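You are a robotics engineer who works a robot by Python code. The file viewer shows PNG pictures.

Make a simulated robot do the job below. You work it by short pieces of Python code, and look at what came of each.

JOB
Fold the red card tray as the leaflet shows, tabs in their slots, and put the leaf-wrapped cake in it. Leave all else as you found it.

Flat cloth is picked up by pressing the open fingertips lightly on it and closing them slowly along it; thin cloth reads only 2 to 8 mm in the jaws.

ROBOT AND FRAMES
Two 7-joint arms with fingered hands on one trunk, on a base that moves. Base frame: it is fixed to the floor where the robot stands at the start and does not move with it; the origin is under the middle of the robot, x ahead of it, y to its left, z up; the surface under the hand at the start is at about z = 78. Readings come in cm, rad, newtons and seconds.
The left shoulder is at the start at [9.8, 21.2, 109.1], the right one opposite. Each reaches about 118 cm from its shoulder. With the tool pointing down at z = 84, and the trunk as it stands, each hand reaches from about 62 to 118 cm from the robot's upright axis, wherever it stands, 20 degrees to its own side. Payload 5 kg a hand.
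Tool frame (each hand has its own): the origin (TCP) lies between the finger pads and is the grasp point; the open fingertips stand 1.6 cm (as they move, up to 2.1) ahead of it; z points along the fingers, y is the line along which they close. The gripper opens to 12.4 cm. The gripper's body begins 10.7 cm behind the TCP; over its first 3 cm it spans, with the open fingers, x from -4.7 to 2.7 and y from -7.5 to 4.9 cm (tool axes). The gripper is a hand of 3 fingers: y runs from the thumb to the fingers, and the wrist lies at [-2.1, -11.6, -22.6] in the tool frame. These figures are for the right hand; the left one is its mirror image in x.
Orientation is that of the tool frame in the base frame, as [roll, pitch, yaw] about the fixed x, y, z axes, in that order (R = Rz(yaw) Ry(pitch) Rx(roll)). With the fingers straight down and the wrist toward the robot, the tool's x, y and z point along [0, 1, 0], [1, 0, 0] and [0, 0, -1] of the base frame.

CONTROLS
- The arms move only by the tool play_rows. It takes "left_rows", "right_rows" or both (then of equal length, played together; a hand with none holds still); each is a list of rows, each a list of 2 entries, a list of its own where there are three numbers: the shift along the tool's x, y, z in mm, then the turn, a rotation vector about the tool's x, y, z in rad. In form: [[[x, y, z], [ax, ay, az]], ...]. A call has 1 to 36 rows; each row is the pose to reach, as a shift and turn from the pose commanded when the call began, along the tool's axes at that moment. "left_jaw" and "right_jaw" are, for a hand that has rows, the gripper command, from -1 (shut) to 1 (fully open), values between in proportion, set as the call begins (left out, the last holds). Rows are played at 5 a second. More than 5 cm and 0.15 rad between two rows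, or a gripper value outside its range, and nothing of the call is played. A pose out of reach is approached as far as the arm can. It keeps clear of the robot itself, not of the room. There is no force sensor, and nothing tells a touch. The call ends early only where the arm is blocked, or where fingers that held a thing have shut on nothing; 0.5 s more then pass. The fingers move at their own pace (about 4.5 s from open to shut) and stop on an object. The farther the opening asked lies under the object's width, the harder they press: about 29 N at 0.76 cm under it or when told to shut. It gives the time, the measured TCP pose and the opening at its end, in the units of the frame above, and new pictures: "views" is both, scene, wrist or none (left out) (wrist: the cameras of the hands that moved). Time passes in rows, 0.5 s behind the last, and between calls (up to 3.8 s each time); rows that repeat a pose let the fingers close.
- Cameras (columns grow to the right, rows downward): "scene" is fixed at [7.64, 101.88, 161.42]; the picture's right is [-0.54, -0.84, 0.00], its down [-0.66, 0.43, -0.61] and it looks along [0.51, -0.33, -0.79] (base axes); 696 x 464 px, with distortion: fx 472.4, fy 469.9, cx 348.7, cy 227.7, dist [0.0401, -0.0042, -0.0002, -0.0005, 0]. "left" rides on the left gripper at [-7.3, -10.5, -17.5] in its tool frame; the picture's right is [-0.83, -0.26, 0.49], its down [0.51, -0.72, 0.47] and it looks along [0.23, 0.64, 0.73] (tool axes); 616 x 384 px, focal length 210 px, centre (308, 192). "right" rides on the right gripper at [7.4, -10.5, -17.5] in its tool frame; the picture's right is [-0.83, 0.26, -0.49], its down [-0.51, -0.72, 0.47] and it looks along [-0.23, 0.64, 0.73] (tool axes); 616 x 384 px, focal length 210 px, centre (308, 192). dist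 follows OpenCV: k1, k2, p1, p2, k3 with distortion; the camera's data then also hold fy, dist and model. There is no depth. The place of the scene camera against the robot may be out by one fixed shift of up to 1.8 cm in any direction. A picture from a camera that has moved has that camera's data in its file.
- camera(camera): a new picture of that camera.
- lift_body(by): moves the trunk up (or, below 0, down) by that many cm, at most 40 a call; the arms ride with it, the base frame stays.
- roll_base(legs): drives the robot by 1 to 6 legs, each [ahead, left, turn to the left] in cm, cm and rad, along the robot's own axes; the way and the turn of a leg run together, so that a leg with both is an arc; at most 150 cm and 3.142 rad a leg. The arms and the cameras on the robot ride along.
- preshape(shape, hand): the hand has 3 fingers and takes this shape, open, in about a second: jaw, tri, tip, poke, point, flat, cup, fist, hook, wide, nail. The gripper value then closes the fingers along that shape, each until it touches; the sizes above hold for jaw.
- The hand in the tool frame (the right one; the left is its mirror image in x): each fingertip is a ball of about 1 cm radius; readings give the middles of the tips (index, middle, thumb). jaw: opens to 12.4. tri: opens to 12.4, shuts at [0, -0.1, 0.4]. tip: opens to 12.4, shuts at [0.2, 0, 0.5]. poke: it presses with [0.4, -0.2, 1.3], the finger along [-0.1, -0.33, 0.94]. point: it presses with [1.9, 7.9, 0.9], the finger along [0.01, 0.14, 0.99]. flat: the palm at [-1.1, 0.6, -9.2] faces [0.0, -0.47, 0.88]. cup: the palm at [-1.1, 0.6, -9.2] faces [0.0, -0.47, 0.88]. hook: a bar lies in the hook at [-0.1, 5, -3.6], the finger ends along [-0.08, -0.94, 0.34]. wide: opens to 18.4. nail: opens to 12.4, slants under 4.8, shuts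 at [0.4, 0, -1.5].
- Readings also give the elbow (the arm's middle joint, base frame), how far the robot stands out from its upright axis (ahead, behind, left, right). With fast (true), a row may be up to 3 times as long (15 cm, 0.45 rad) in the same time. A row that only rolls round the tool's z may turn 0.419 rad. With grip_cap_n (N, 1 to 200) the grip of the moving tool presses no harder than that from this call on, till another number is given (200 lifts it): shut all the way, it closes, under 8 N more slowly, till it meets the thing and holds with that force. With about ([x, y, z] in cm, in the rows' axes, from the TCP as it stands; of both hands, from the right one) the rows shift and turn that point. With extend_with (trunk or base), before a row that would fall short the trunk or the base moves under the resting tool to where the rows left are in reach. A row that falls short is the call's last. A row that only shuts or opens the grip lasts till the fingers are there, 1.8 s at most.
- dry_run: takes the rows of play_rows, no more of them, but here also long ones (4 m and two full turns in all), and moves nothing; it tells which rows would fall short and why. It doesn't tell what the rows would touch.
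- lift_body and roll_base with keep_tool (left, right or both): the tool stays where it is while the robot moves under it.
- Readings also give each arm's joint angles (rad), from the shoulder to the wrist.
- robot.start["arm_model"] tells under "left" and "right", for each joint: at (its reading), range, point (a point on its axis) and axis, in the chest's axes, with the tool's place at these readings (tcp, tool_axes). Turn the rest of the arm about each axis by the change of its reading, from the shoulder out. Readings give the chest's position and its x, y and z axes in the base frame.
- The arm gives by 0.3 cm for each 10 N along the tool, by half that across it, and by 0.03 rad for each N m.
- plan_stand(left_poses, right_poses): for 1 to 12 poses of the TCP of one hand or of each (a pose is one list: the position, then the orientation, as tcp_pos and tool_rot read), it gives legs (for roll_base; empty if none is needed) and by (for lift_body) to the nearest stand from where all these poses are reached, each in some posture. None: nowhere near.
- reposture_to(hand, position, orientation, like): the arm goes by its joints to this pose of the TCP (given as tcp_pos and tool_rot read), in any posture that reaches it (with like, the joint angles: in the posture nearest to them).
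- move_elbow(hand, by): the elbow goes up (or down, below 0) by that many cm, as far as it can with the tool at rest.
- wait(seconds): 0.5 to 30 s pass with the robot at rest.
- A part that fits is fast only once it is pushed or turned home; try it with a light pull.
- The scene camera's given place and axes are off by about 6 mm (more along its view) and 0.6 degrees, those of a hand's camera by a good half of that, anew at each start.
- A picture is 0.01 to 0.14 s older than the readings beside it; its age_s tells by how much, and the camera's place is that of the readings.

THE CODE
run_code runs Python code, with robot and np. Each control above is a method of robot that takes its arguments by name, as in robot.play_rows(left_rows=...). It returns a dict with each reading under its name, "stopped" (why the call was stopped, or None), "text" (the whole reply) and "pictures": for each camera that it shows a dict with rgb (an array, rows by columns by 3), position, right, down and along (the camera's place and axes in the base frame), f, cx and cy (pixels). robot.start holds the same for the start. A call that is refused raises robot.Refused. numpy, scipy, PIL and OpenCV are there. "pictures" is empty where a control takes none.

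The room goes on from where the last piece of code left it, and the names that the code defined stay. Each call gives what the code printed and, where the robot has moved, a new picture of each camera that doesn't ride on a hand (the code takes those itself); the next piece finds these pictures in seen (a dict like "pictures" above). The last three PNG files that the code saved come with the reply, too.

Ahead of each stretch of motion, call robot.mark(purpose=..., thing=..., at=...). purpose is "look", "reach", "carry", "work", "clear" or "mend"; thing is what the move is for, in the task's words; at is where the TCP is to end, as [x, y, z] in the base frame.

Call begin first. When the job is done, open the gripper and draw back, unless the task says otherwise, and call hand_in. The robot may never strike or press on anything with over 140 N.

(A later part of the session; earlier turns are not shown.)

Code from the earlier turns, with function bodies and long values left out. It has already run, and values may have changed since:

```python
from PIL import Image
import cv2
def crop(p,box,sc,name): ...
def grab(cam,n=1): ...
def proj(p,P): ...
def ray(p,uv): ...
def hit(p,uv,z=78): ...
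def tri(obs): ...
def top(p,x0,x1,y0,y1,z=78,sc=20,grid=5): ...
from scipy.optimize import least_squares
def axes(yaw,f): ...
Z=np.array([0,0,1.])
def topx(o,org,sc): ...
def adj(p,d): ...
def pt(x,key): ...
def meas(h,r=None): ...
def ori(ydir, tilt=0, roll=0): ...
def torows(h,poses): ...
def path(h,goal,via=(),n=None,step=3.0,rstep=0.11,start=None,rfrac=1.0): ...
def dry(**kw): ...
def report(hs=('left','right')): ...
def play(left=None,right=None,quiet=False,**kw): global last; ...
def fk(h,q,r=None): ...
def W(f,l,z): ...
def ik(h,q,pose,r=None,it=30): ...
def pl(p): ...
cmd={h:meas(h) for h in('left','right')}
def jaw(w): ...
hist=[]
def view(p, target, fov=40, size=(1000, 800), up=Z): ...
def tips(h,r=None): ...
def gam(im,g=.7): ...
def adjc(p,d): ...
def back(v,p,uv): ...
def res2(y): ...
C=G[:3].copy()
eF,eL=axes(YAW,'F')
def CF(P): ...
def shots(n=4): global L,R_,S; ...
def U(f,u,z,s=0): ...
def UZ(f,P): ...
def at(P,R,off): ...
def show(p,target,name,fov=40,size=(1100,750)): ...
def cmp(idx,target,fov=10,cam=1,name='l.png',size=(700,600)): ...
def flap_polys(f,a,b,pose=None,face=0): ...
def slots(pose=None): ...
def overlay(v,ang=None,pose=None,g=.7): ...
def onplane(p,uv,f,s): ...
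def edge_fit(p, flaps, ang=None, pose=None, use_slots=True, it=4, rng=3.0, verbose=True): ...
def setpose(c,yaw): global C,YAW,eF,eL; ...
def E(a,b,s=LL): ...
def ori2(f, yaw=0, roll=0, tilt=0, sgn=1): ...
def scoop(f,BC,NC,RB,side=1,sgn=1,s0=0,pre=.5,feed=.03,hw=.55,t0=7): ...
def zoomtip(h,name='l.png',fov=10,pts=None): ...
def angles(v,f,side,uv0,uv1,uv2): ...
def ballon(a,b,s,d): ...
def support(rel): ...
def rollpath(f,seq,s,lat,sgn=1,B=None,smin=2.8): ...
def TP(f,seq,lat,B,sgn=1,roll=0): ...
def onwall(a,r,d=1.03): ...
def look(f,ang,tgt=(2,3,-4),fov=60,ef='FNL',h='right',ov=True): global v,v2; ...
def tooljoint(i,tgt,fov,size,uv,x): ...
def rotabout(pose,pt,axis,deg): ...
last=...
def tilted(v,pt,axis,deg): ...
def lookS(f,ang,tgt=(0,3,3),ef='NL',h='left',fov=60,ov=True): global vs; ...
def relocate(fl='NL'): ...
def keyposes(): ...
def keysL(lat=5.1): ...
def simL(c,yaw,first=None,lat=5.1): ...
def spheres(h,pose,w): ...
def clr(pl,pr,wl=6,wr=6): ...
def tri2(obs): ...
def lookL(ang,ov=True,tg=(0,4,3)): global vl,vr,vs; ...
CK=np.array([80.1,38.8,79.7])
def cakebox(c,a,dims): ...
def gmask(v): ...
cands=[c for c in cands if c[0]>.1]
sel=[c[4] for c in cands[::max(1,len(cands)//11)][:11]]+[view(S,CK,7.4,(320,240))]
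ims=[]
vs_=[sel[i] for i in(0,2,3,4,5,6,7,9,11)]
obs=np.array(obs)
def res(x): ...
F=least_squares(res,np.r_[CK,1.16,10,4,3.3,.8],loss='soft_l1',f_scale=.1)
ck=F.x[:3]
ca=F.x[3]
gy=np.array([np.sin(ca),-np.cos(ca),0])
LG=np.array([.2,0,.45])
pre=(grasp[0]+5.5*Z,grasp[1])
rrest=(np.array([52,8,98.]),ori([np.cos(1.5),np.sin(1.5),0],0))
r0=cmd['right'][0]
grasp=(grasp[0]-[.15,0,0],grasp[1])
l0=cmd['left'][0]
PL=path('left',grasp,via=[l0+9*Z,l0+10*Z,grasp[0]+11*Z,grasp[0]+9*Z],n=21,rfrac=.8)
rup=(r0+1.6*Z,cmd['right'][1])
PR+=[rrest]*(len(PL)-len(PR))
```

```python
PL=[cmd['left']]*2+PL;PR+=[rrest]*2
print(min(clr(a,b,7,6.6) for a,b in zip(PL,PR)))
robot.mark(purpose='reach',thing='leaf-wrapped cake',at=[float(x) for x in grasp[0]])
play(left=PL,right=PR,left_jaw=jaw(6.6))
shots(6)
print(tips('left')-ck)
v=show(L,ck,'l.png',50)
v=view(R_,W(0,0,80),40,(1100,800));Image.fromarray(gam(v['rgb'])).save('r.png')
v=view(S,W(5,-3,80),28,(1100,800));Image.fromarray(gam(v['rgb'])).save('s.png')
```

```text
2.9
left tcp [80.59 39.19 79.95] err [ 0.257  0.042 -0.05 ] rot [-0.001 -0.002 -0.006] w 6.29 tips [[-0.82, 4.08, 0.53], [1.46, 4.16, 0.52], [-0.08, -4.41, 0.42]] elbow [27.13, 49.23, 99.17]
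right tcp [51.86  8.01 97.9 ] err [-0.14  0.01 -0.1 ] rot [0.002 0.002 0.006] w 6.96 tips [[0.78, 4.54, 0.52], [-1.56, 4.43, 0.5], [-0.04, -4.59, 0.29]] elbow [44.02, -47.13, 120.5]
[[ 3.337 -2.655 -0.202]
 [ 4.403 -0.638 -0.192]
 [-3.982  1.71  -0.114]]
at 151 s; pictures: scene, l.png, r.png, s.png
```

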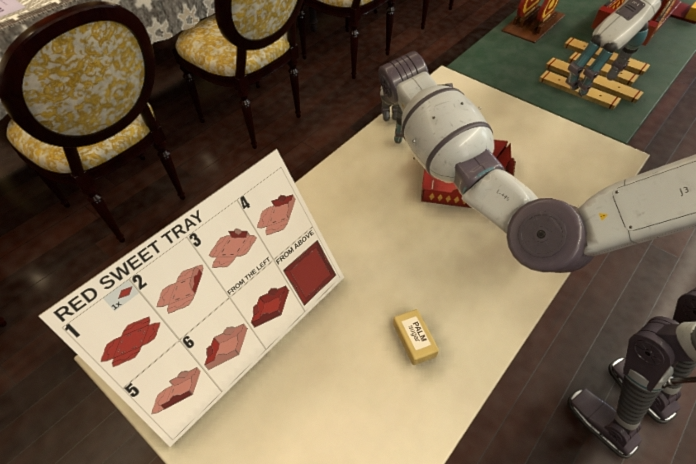

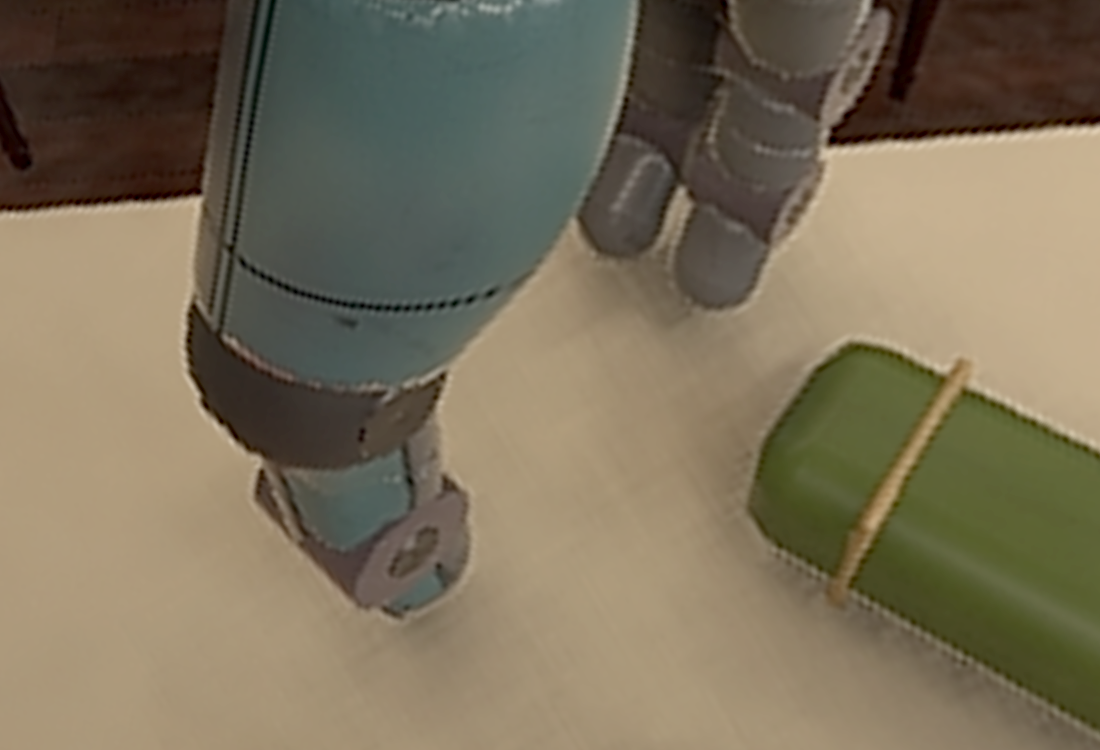

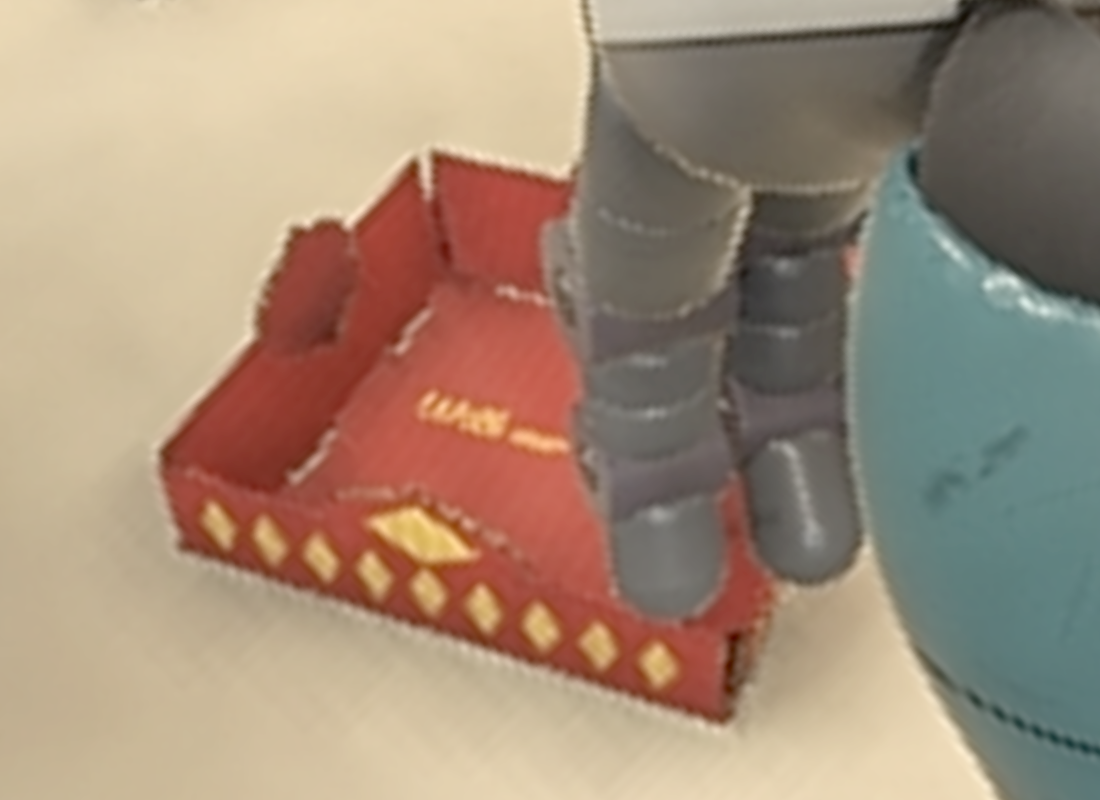

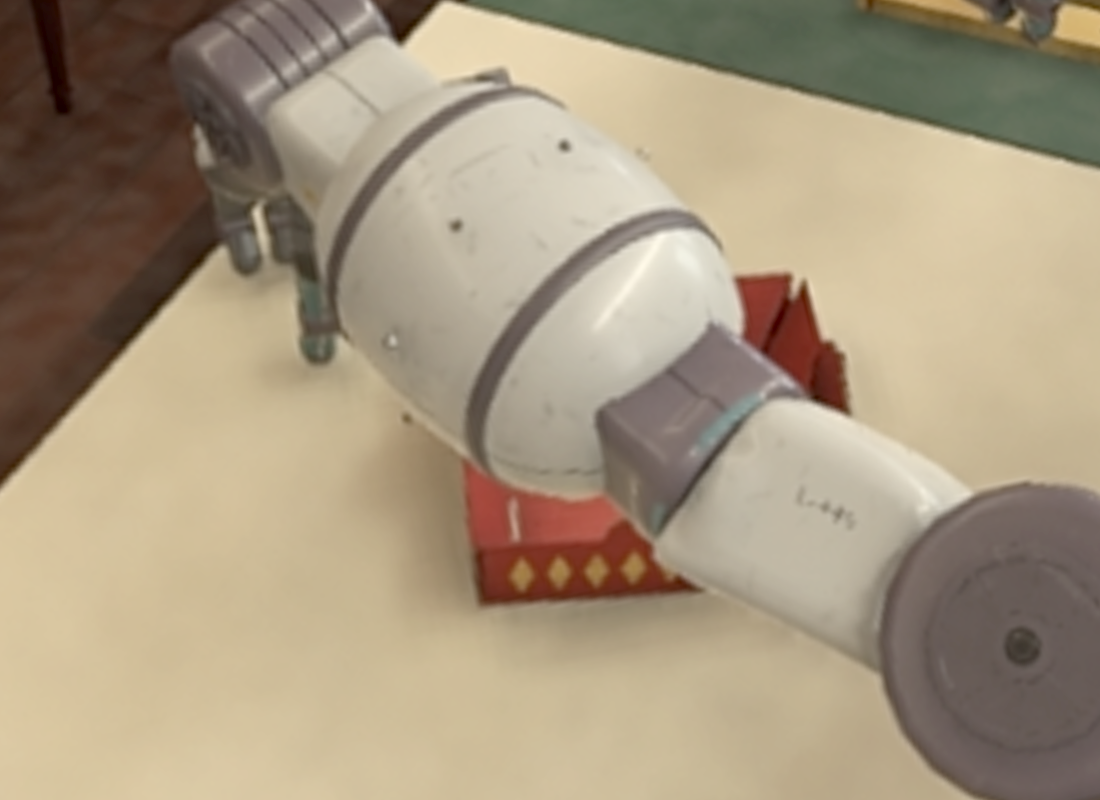

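```python
Lold=L
shots(6)
Image.fromarray(np.hstack([gam(Lold['rgb']),gam(L['rgb'])])).resize((1848,576),Image.LANCZOS).save('l.png')
m=gmask(L);m=cv2.morphologyEx(m.astype(np.uint8),cv2.MORPH_OPEN,np.ones((3,3)));n,lab,st,cen=cv2.connectedComponentsWithStats(m);k=1+st[1:,4].argmax();print(st[k],cen[k])
c2=hit(L,cen[k]+.5,79.6);print(c2)
v=show(L,c2,'c.png',55)
Image.fromarray(gam(R_['rgb'])).resize((1232,768),Image.LANCZOS).save('r.png')
```

```text
[ 346  152   64   55 2033] [377.381 178.853]
[78.296 30.328 79.6  ]
at 151 s; pictures: l.png, c.png, r.png
```

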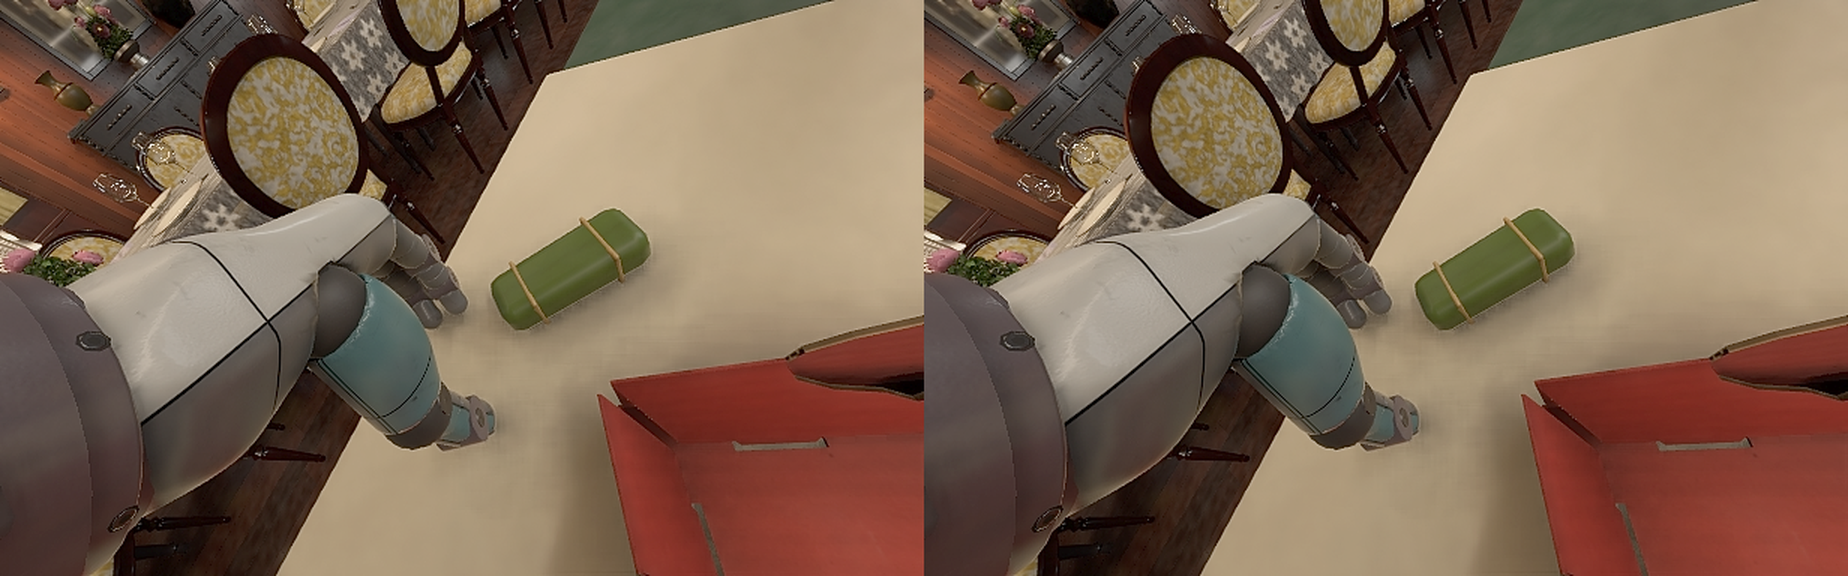

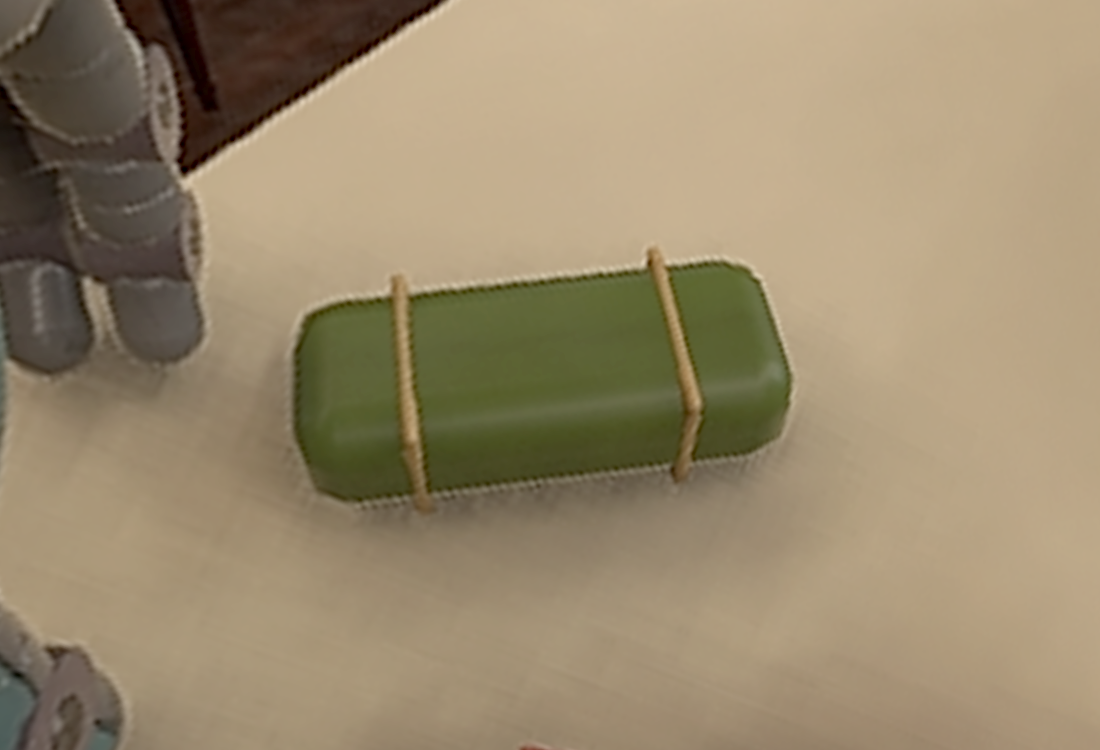

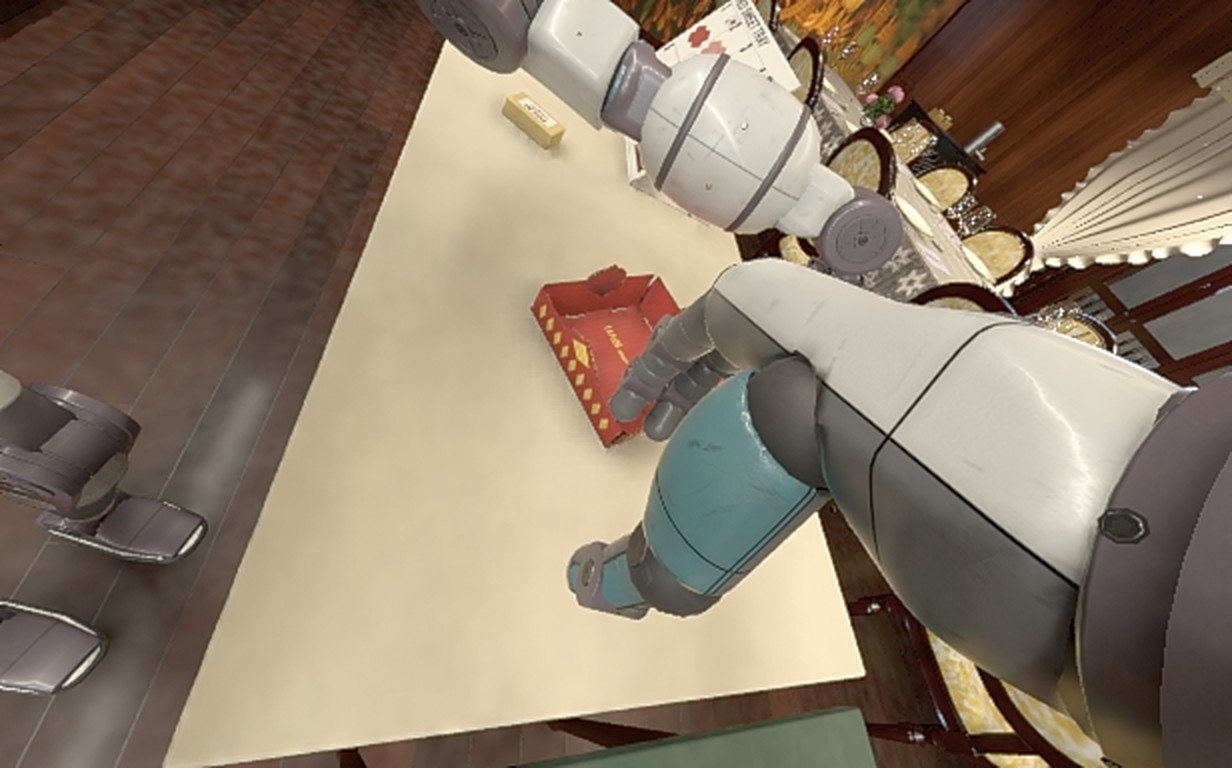

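```python
dims=F.x.copy()
def fitcake(p,c0,a0):
    global obs
    dist=np.linalg.norm(c0-p['position']);v=view(p,c0,np.degrees(2*np.arctan(8/dist)),(320,240))
    m=cv2.morphologyEx(gmask(v).astype(np.uint8),cv2.MORPH_OPEN,np.ones((5,5)));yy,xx=np.nonzero(m);pts=np.c_[xx,yy]+.5;o=[]
    for th in np.linspace(0,2*np.pi,72,endpoint=False):
        d=np.array([np.cos(th),np.sin(th)]);h=((pts-[v['cx'],v['cy']])@d).max()+.5
        n=d[0]*v['right']+d[1]*v['down']-h/v['f']*v['along'];n/=np.linalg.norm(n);o.append(np.r_[n,n@v['position']])
    obs=np.array(o);G=least_squares(lambda y:res(np.r_[y[:2],dims[2],y[2],dims[4:]]),np.r_[c0[:2],a0],loss='soft_l1',f_scale=.1)
    print(G.x,np.std(G.fun),np.mean(G.fun));return np.r_[G.x[:2],dims[2]],G.x[2]
ck2,ca2=fitcake(L,c2,1.0)
gy=np.array([np.sin(ca2),-np.cos(ca2),0]);gx=np.cross(Z,gy)
grasp=at(np.r_[ck2[:2],78+1.6],ori(gy,0),LG);grasp=(grasp[0]-[.2,0,0],grasp[1])
l0=cmd['left'][0]
PL=path('left',grasp,via=[l0+5*Z,grasp[0]+4*Z],n=9,rfrac=.7)
for a in PL:
    s=spheres('left',a,6.4)[0]
    print([np.round([(s[k]-ck2)@gx,(s[k]-ck2)@gy,s[k][2]-78],1) for k in(0,2)],CF(s[2]),CF(s[10]))
```

```text
[78.401 30.418  1.124] 0.044108403745873326 -0.027502040903113065
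[array([7.8, 2.2, 2. ]), array([ 8.7, -6.2,  2.1])] [16.976 -9.509 80.089] [16.832 -9.051 86.989]
[array([7.3, 2.3, 3.3]), array([ 8.2, -6.1,  3.4])] [16.533 -9.755 81.434] [16.388 -9.298 88.334]
[array([6. , 2.6, 4.4]), array([ 6.8, -5.8,  4.5])] [ 15.349 -10.413  82.532] [15.205 -9.955 89.432]
[array([4.3, 2.9, 4.9]), array([ 5.2, -5.5,  5. ])] [ 13.865 -11.238  82.977] [ 13.721 -10.78   89.877]
[array([2.6, 3.2, 4.8]), array([ 3.5, -5.2,  4.9])] [ 12.328 -12.091  82.921] [ 12.184 -11.633  89.821]
[array([0.9, 3.6, 4.3]), array([ 1.8, -4.8,  4.4])] [ 10.854 -12.91   82.422] [ 10.71  -12.452  89.322]
[array([-0.5,  3.9,  3.3]), array([ 0.4, -4.5,  3.4])] [  9.601 -13.606  81.411] [  9.457 -13.148  88.311]
[array([-1.1,  4. ,  2. ]), array([-0.2, -4.4,  2.1])] [  9.025 -13.925  80.137] [  8.882 -13.467  87.037]
[array([-1.2,  4. ,  1.5]), array([-0.3, -4.4,  1.6])] [  8.984 -13.948  79.65 ] [  8.84 -13.49  86.55]
at 151 s; pictures: none, as the robot has not moved
```

```python
robot.mark(purpose='reach',thing='leaf-wrapped cake',at=[float(x) for x in grasp[0]])
play(left=PL)
shots(4)
ck3,ca3=fitcake(L,ck2,ca2)
print([np.round([(s-ck2)@gx,(s-ck2)@gy,s[2]-78],1) for s in tips('left')])
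v=show(L,ck2,'l.png',60)
Image.fromarray(gam(L['rgb'])).resize((1232,768),Image.LANCZOS).save('r.png')
```

```text
left tcp [78.22 30.16 79.86] err [ 0.105 -0.077 -0.19 ] rot [-0.001  0.001 -0.001] w 6.29 tips [[-0.82, 4.08, 0.53], [1.46, 4.16, 0.52], [-0.08, -4.41, 0.42]] elbow [25.82, 46.91, 96.79]
[78.887 29.618  0.866] 0.9756414893690848 0.8553156742586112
[array([-1.1,  4. ,  1.3]), array([1.1, 4.1, 1.3]), array([-0.4, -4.5,  1.4])]
at 154 s; pictures: scene, l.png, r.png
```

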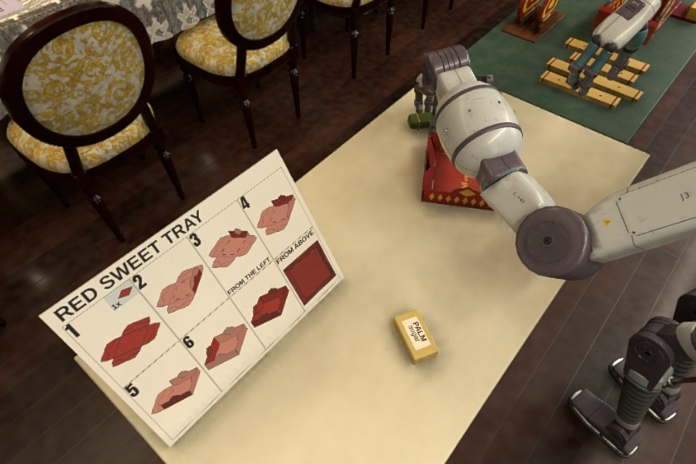

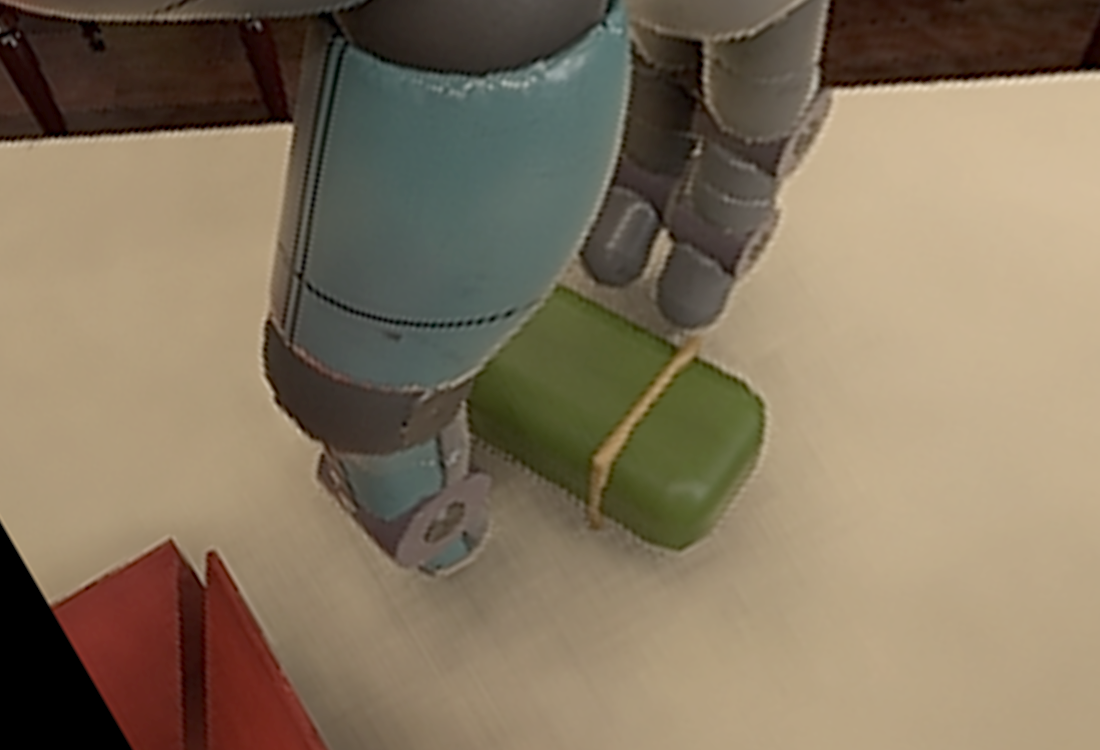

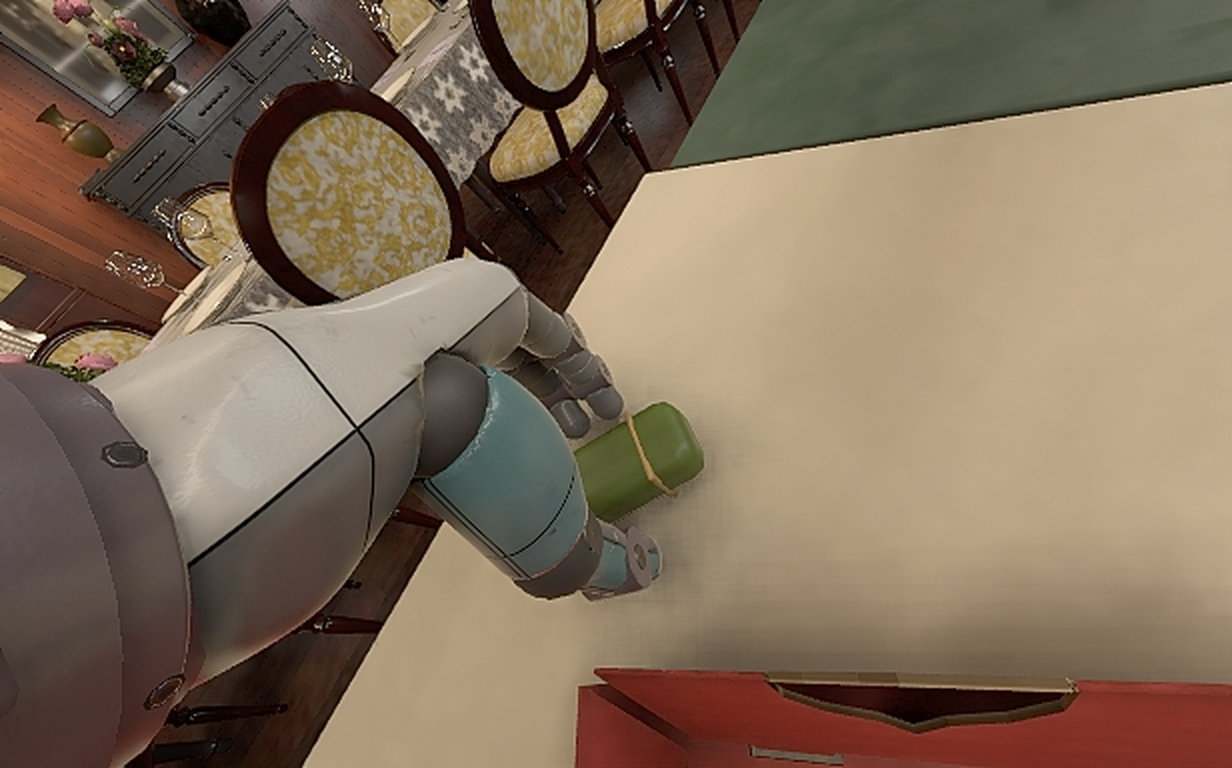

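```python
g2=(grasp[0]+.15*gy+.15*Z,grasp[1])
robot.mark(purpose='reach',thing='leaf-wrapped cake',at=[float(x) for x in g2[0]])
play(left=[g2]*6,left_jaw=-1,grip_cap_n=8)
shots(4)
print([np.round([(s-ck2)@gx,(s-ck2)@gy,s[2]-78],2) for s in tips('left')])
v=show(L,ck2,'l.png',60)
v=view(L,U('R',0,3,4),60,(1100,800));Image.fromarray(overlay(v)).save('r.png')
```

```text
left tcp [78.4  30.07 80.09] err [ 0.15  -0.102 -0.11 ] rot [ 0.001 -0.002 -0.004] w 3.66 tips [[-0.75, 2.57, 0.52], [1.61, 2.65, 0.41], [0.0, -2.98, 0.28]] elbow [26.11, 47.01, 97.13]
[array([-1.07,  2.72,  1.57]), array([1.29, 2.81, 1.69]), array([-0.3 , -2.83,  1.81])]
at 155 s; pictures: scene, l.png, r.png
```

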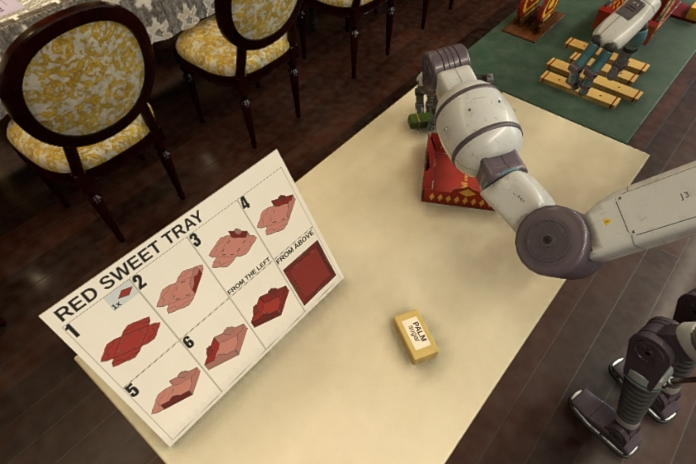

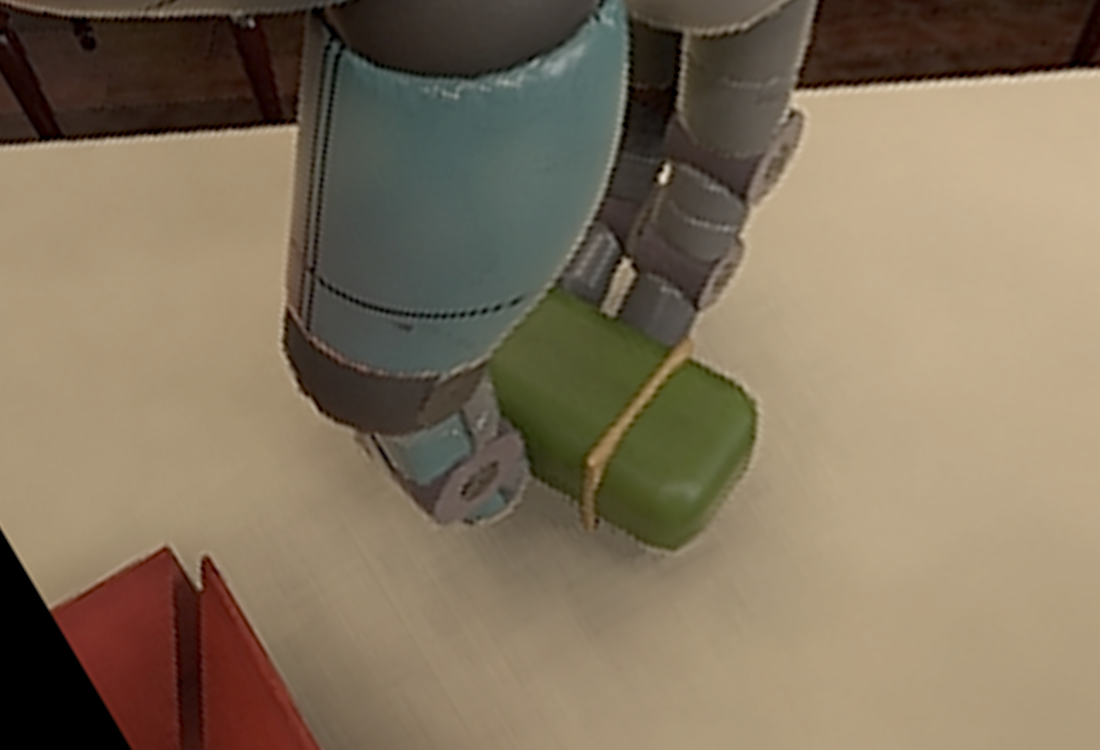

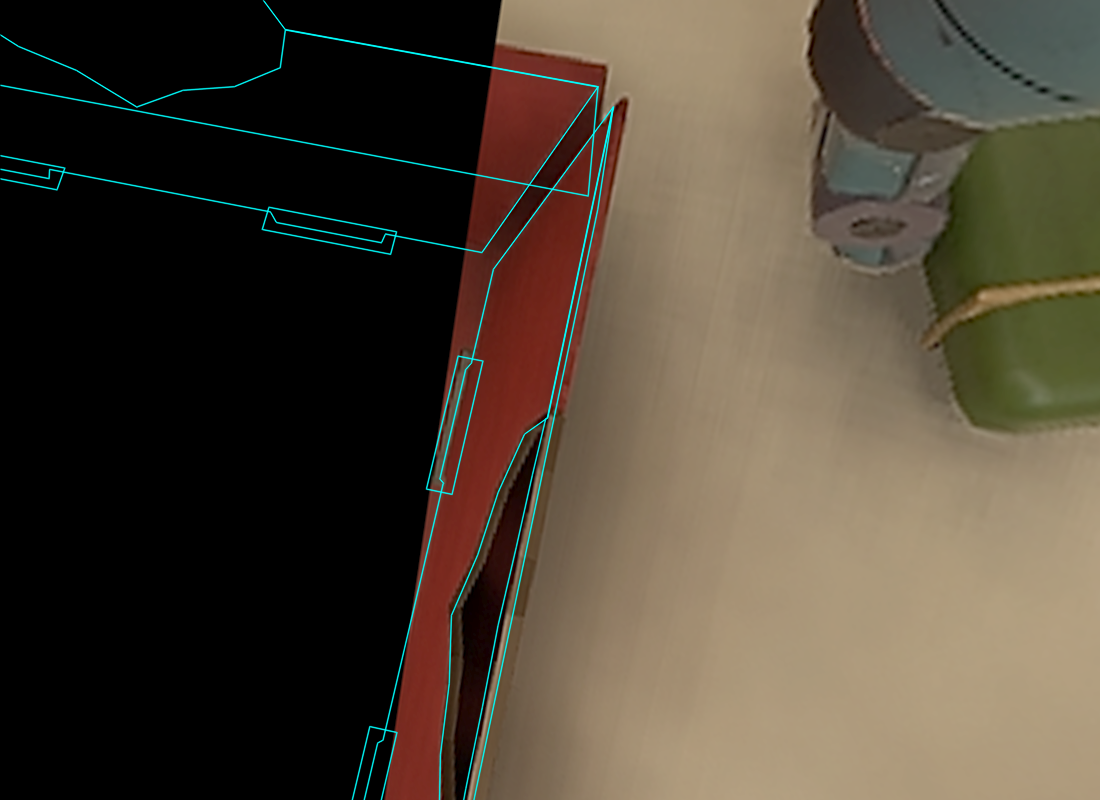

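```python
place=at(np.r_[C[:2],78+1.75+.25],ori(-eL,0),LG);place=(place[0]-[.15,0,0],place[1])
over=(place[0]+7.5*Z,place[1]);l0=cmd['left'][0]
PL=path('left',over,via=[l0+11*Z,l0+11*Z,over[0]+4*Z],n=15)
gxl=np.array([1,0,0.])
for a in PL:print(CF(a[0]+a[1]@[4.8,-2,2.1]),CF(a[0]+a[1]@[-4.8,-2,2.1]),CF(a[0]+a[1]@[0,-4,1.3]))
r=dry(left=PL)
```

```text
[ 14.281 -14.772  78.509] [  5.109 -17.605  78.509] [  9.105 -14.277  79.309]
[ 14.32  -14.818  79.737] [  5.113 -17.535  79.737] [  9.151 -14.258  80.537]
[ 14.356 -14.847  81.782] [  5.093 -17.369  81.782] [  9.199 -14.178  82.582]
[ 14.248 -14.63   84.205] [  4.924 -16.916  84.205] [  9.109 -13.83   85.005]
[ 13.738 -13.727  86.337] [  4.359 -15.777  86.337] [  8.621 -12.798  87.137]
[ 12.783 -12.067  87.66 ] [  3.356 -13.879  87.66 ] [  7.692 -11.009  88.46 ]
[ 11.666 -10.134  88.306] [  2.195 -11.706  88.306] [ 6.603 -8.947 89.106]
[10.509 -8.139 88.592] [ 1.002 -9.471 88.592] [ 5.478 -6.824 89.392]
[ 9.341 -6.131 88.661] [-0.197 -7.223 88.661] [ 4.344 -4.69  89.461]
[ 8.17  -4.126 88.566] [-1.392 -4.975 88.566] [ 3.212 -2.559 89.366]
[ 7.002 -2.132 88.309] [-2.578 -2.74  88.309] [ 2.085 -0.44  89.109]
[ 5.849 -0.17  87.832] [-3.744 -0.534 87.832] [ 0.976  1.646 88.632]
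[ 4.937  1.376 87.096] [-4.662  1.214 87.096] [ 0.104  3.294 87.896]
[ 4.531  2.058 86.248] [-5.069  2.018 86.248] [-0.278  4.038 87.048]
[ 4.498  2.11  85.85 ] [-5.102  2.11  85.85 ] [-0.302  4.11  86.65 ]
every row is in reach
left fingertips at the last pose, as now bent (base frame): [[59.2, 32.4, 87.4], [60.9, 34.1, 87.5], [55.7, 36.8, 87.6]]
at 155 s; pictures: scene
```

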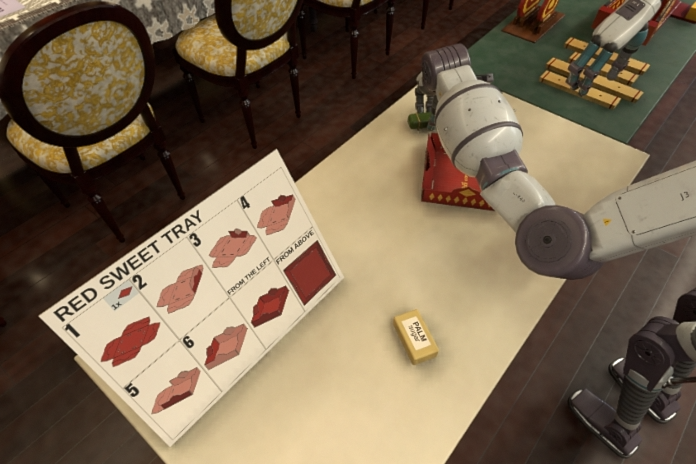

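```python
robot.mark(purpose='carry',thing='leaf-wrapped cake',at=[float(x) for x in place[0]])
play(left=PL)
shots(4)
for p,n,fov in((L,'l.png',62),(R_,'r.png',36),(S,'s.png',22)):
    v=view(p,W(0,0,82),fov,(1100,800));Image.fromarray(overlay(v)).save(n)
```

```text
left tcp [57.77 34.82 87.83] err [ 0.056 -0.034 -0.12 ] rot [-0.003 -0.001  0.002] w 3.57 tips [[-0.75, 2.57, 0.52], [1.65, 2.64, 0.49], [0.0, -2.98, 0.28]] elbow [9.69, 59.63, 102.99]
at 159 s; pictures: scene, l.png, r.png, s.png
```

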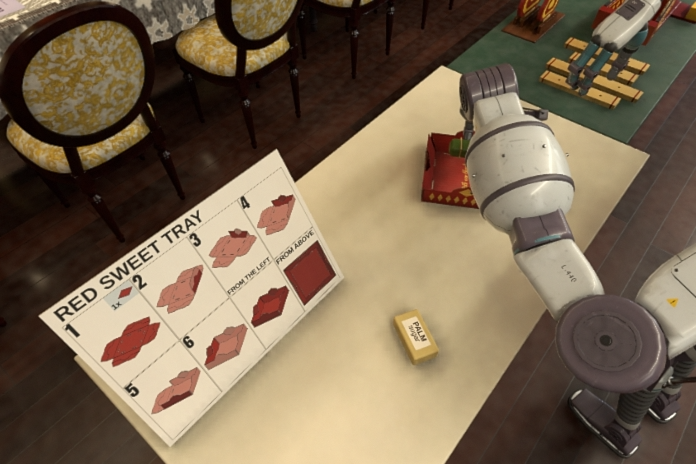

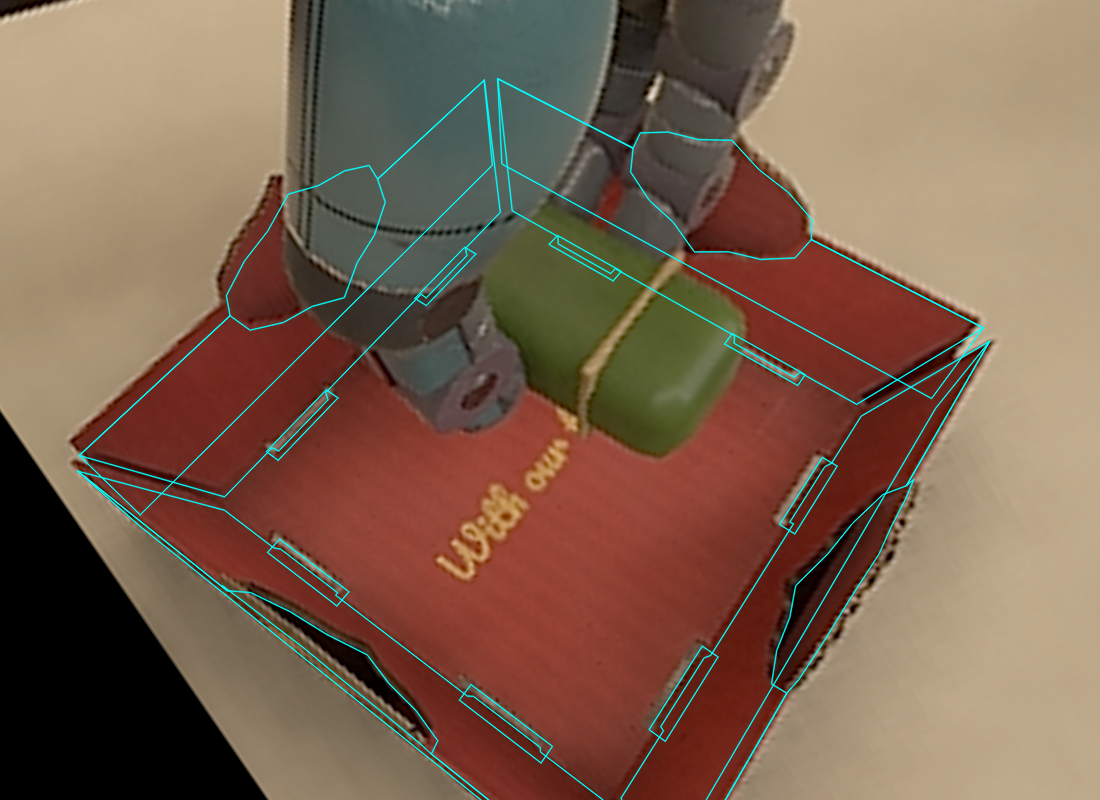

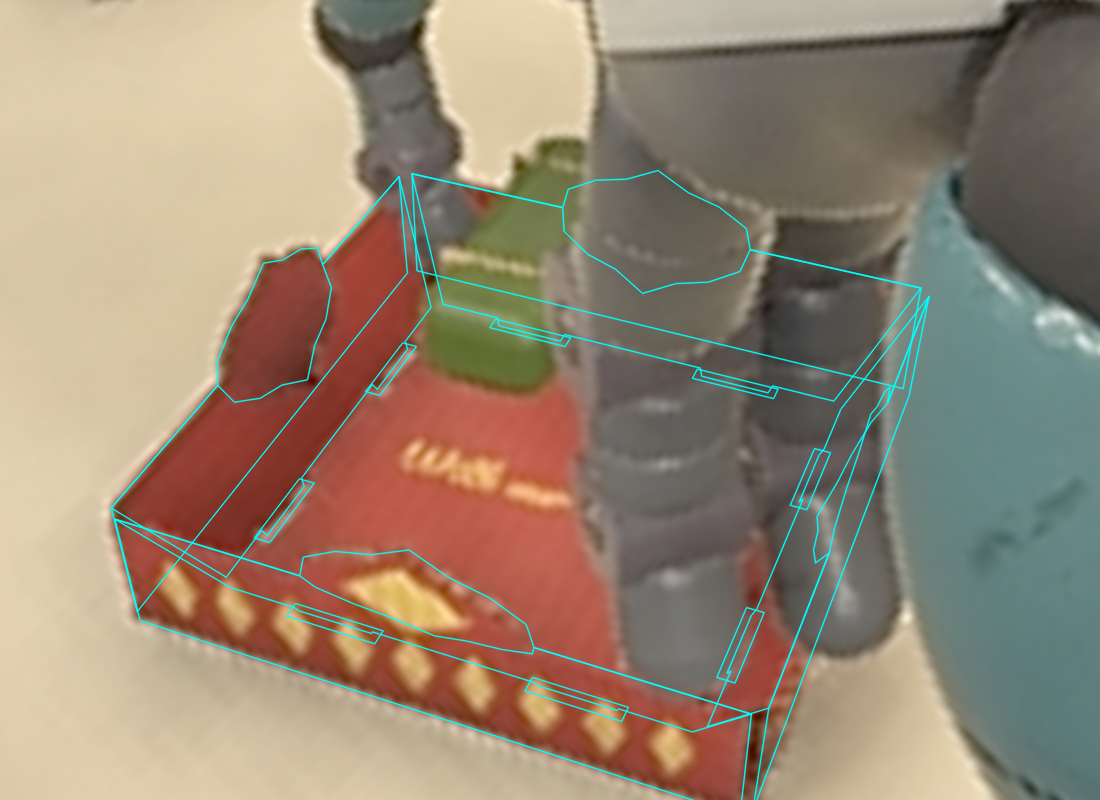

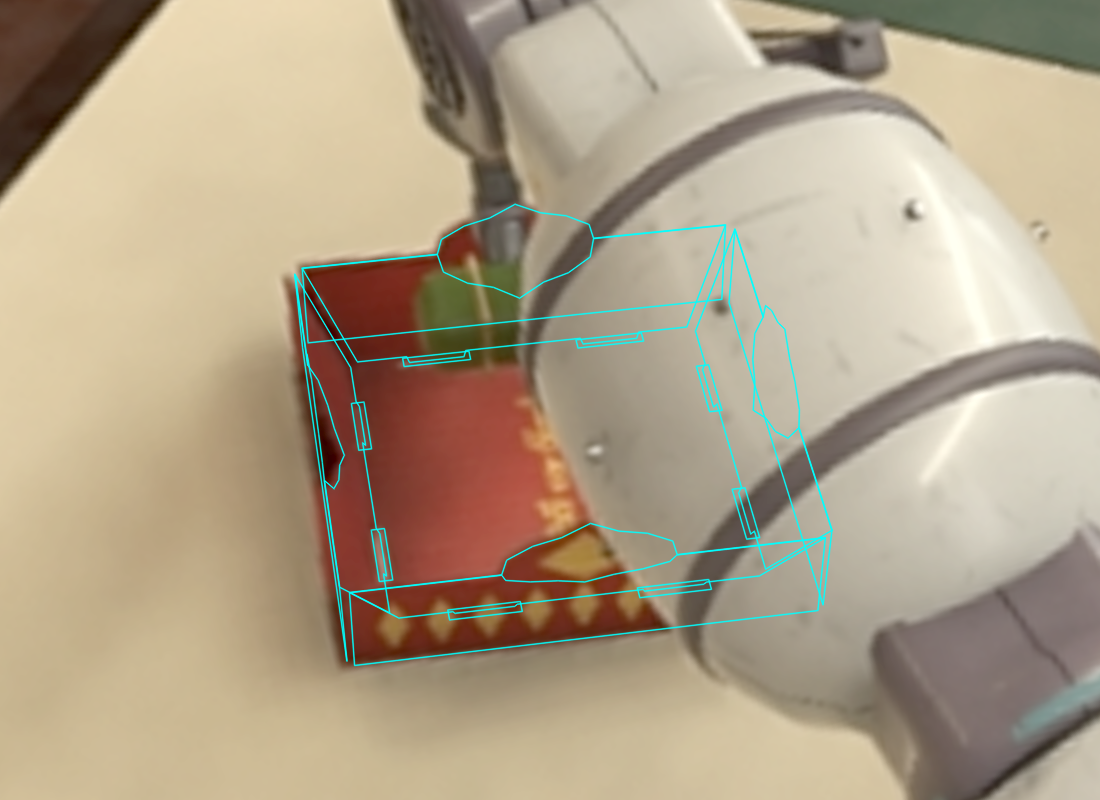

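```python
robot.mark(purpose='carry',thing='leaf-wrapped cake',at=[float(x) for x in place[0]])
play(left=path('left',place,n=7))
lrest=(np.array([43,45,100.]),ori([np.cos(-.3),np.sin(-.3),0],0))
lup=(place[0]+8.5*Z,place[1])
robot.mark(purpose='clear',thing='leaf-wrapped cake',at=[float(x) for x in lup[0]])
play(left=[place]*4+path('left',lup,n=6),left_jaw=jaw(6.2))
shots(4)
for p,n,fov in((L,'l.png',66),(R_,'r.png',36),(S,'s.png',22)):
    v=view(p,W(0,0,80),fov,(1100,800));Image.fromarray(gam(v['rgb'])).save(n)
```

```text
left tcp [57.86 35.01 80.52] err [0.146 0.156 0.07 ] rot [-0.005  0.001  0.002] w 3.57 tips [[-0.75, 2.57, 0.52], [1.65, 2.64, 0.49], [0.0, -2.98, 0.28]] elbow [8.58, 57.25, 99.83]
left tcp [57.74 34.82 88.92] err [ 0.026 -0.034 -0.03 ] rot [-0.003 -0.001  0.002] w 6.08 tips [[-0.88, 3.97, 0.48], [1.57, 4.15, 0.5], [0.05, -4.25, 0.44]] elbow [10.01, 59.96, 103.22]
at 164 s; pictures: scene, l.png, r.png, s.png
```

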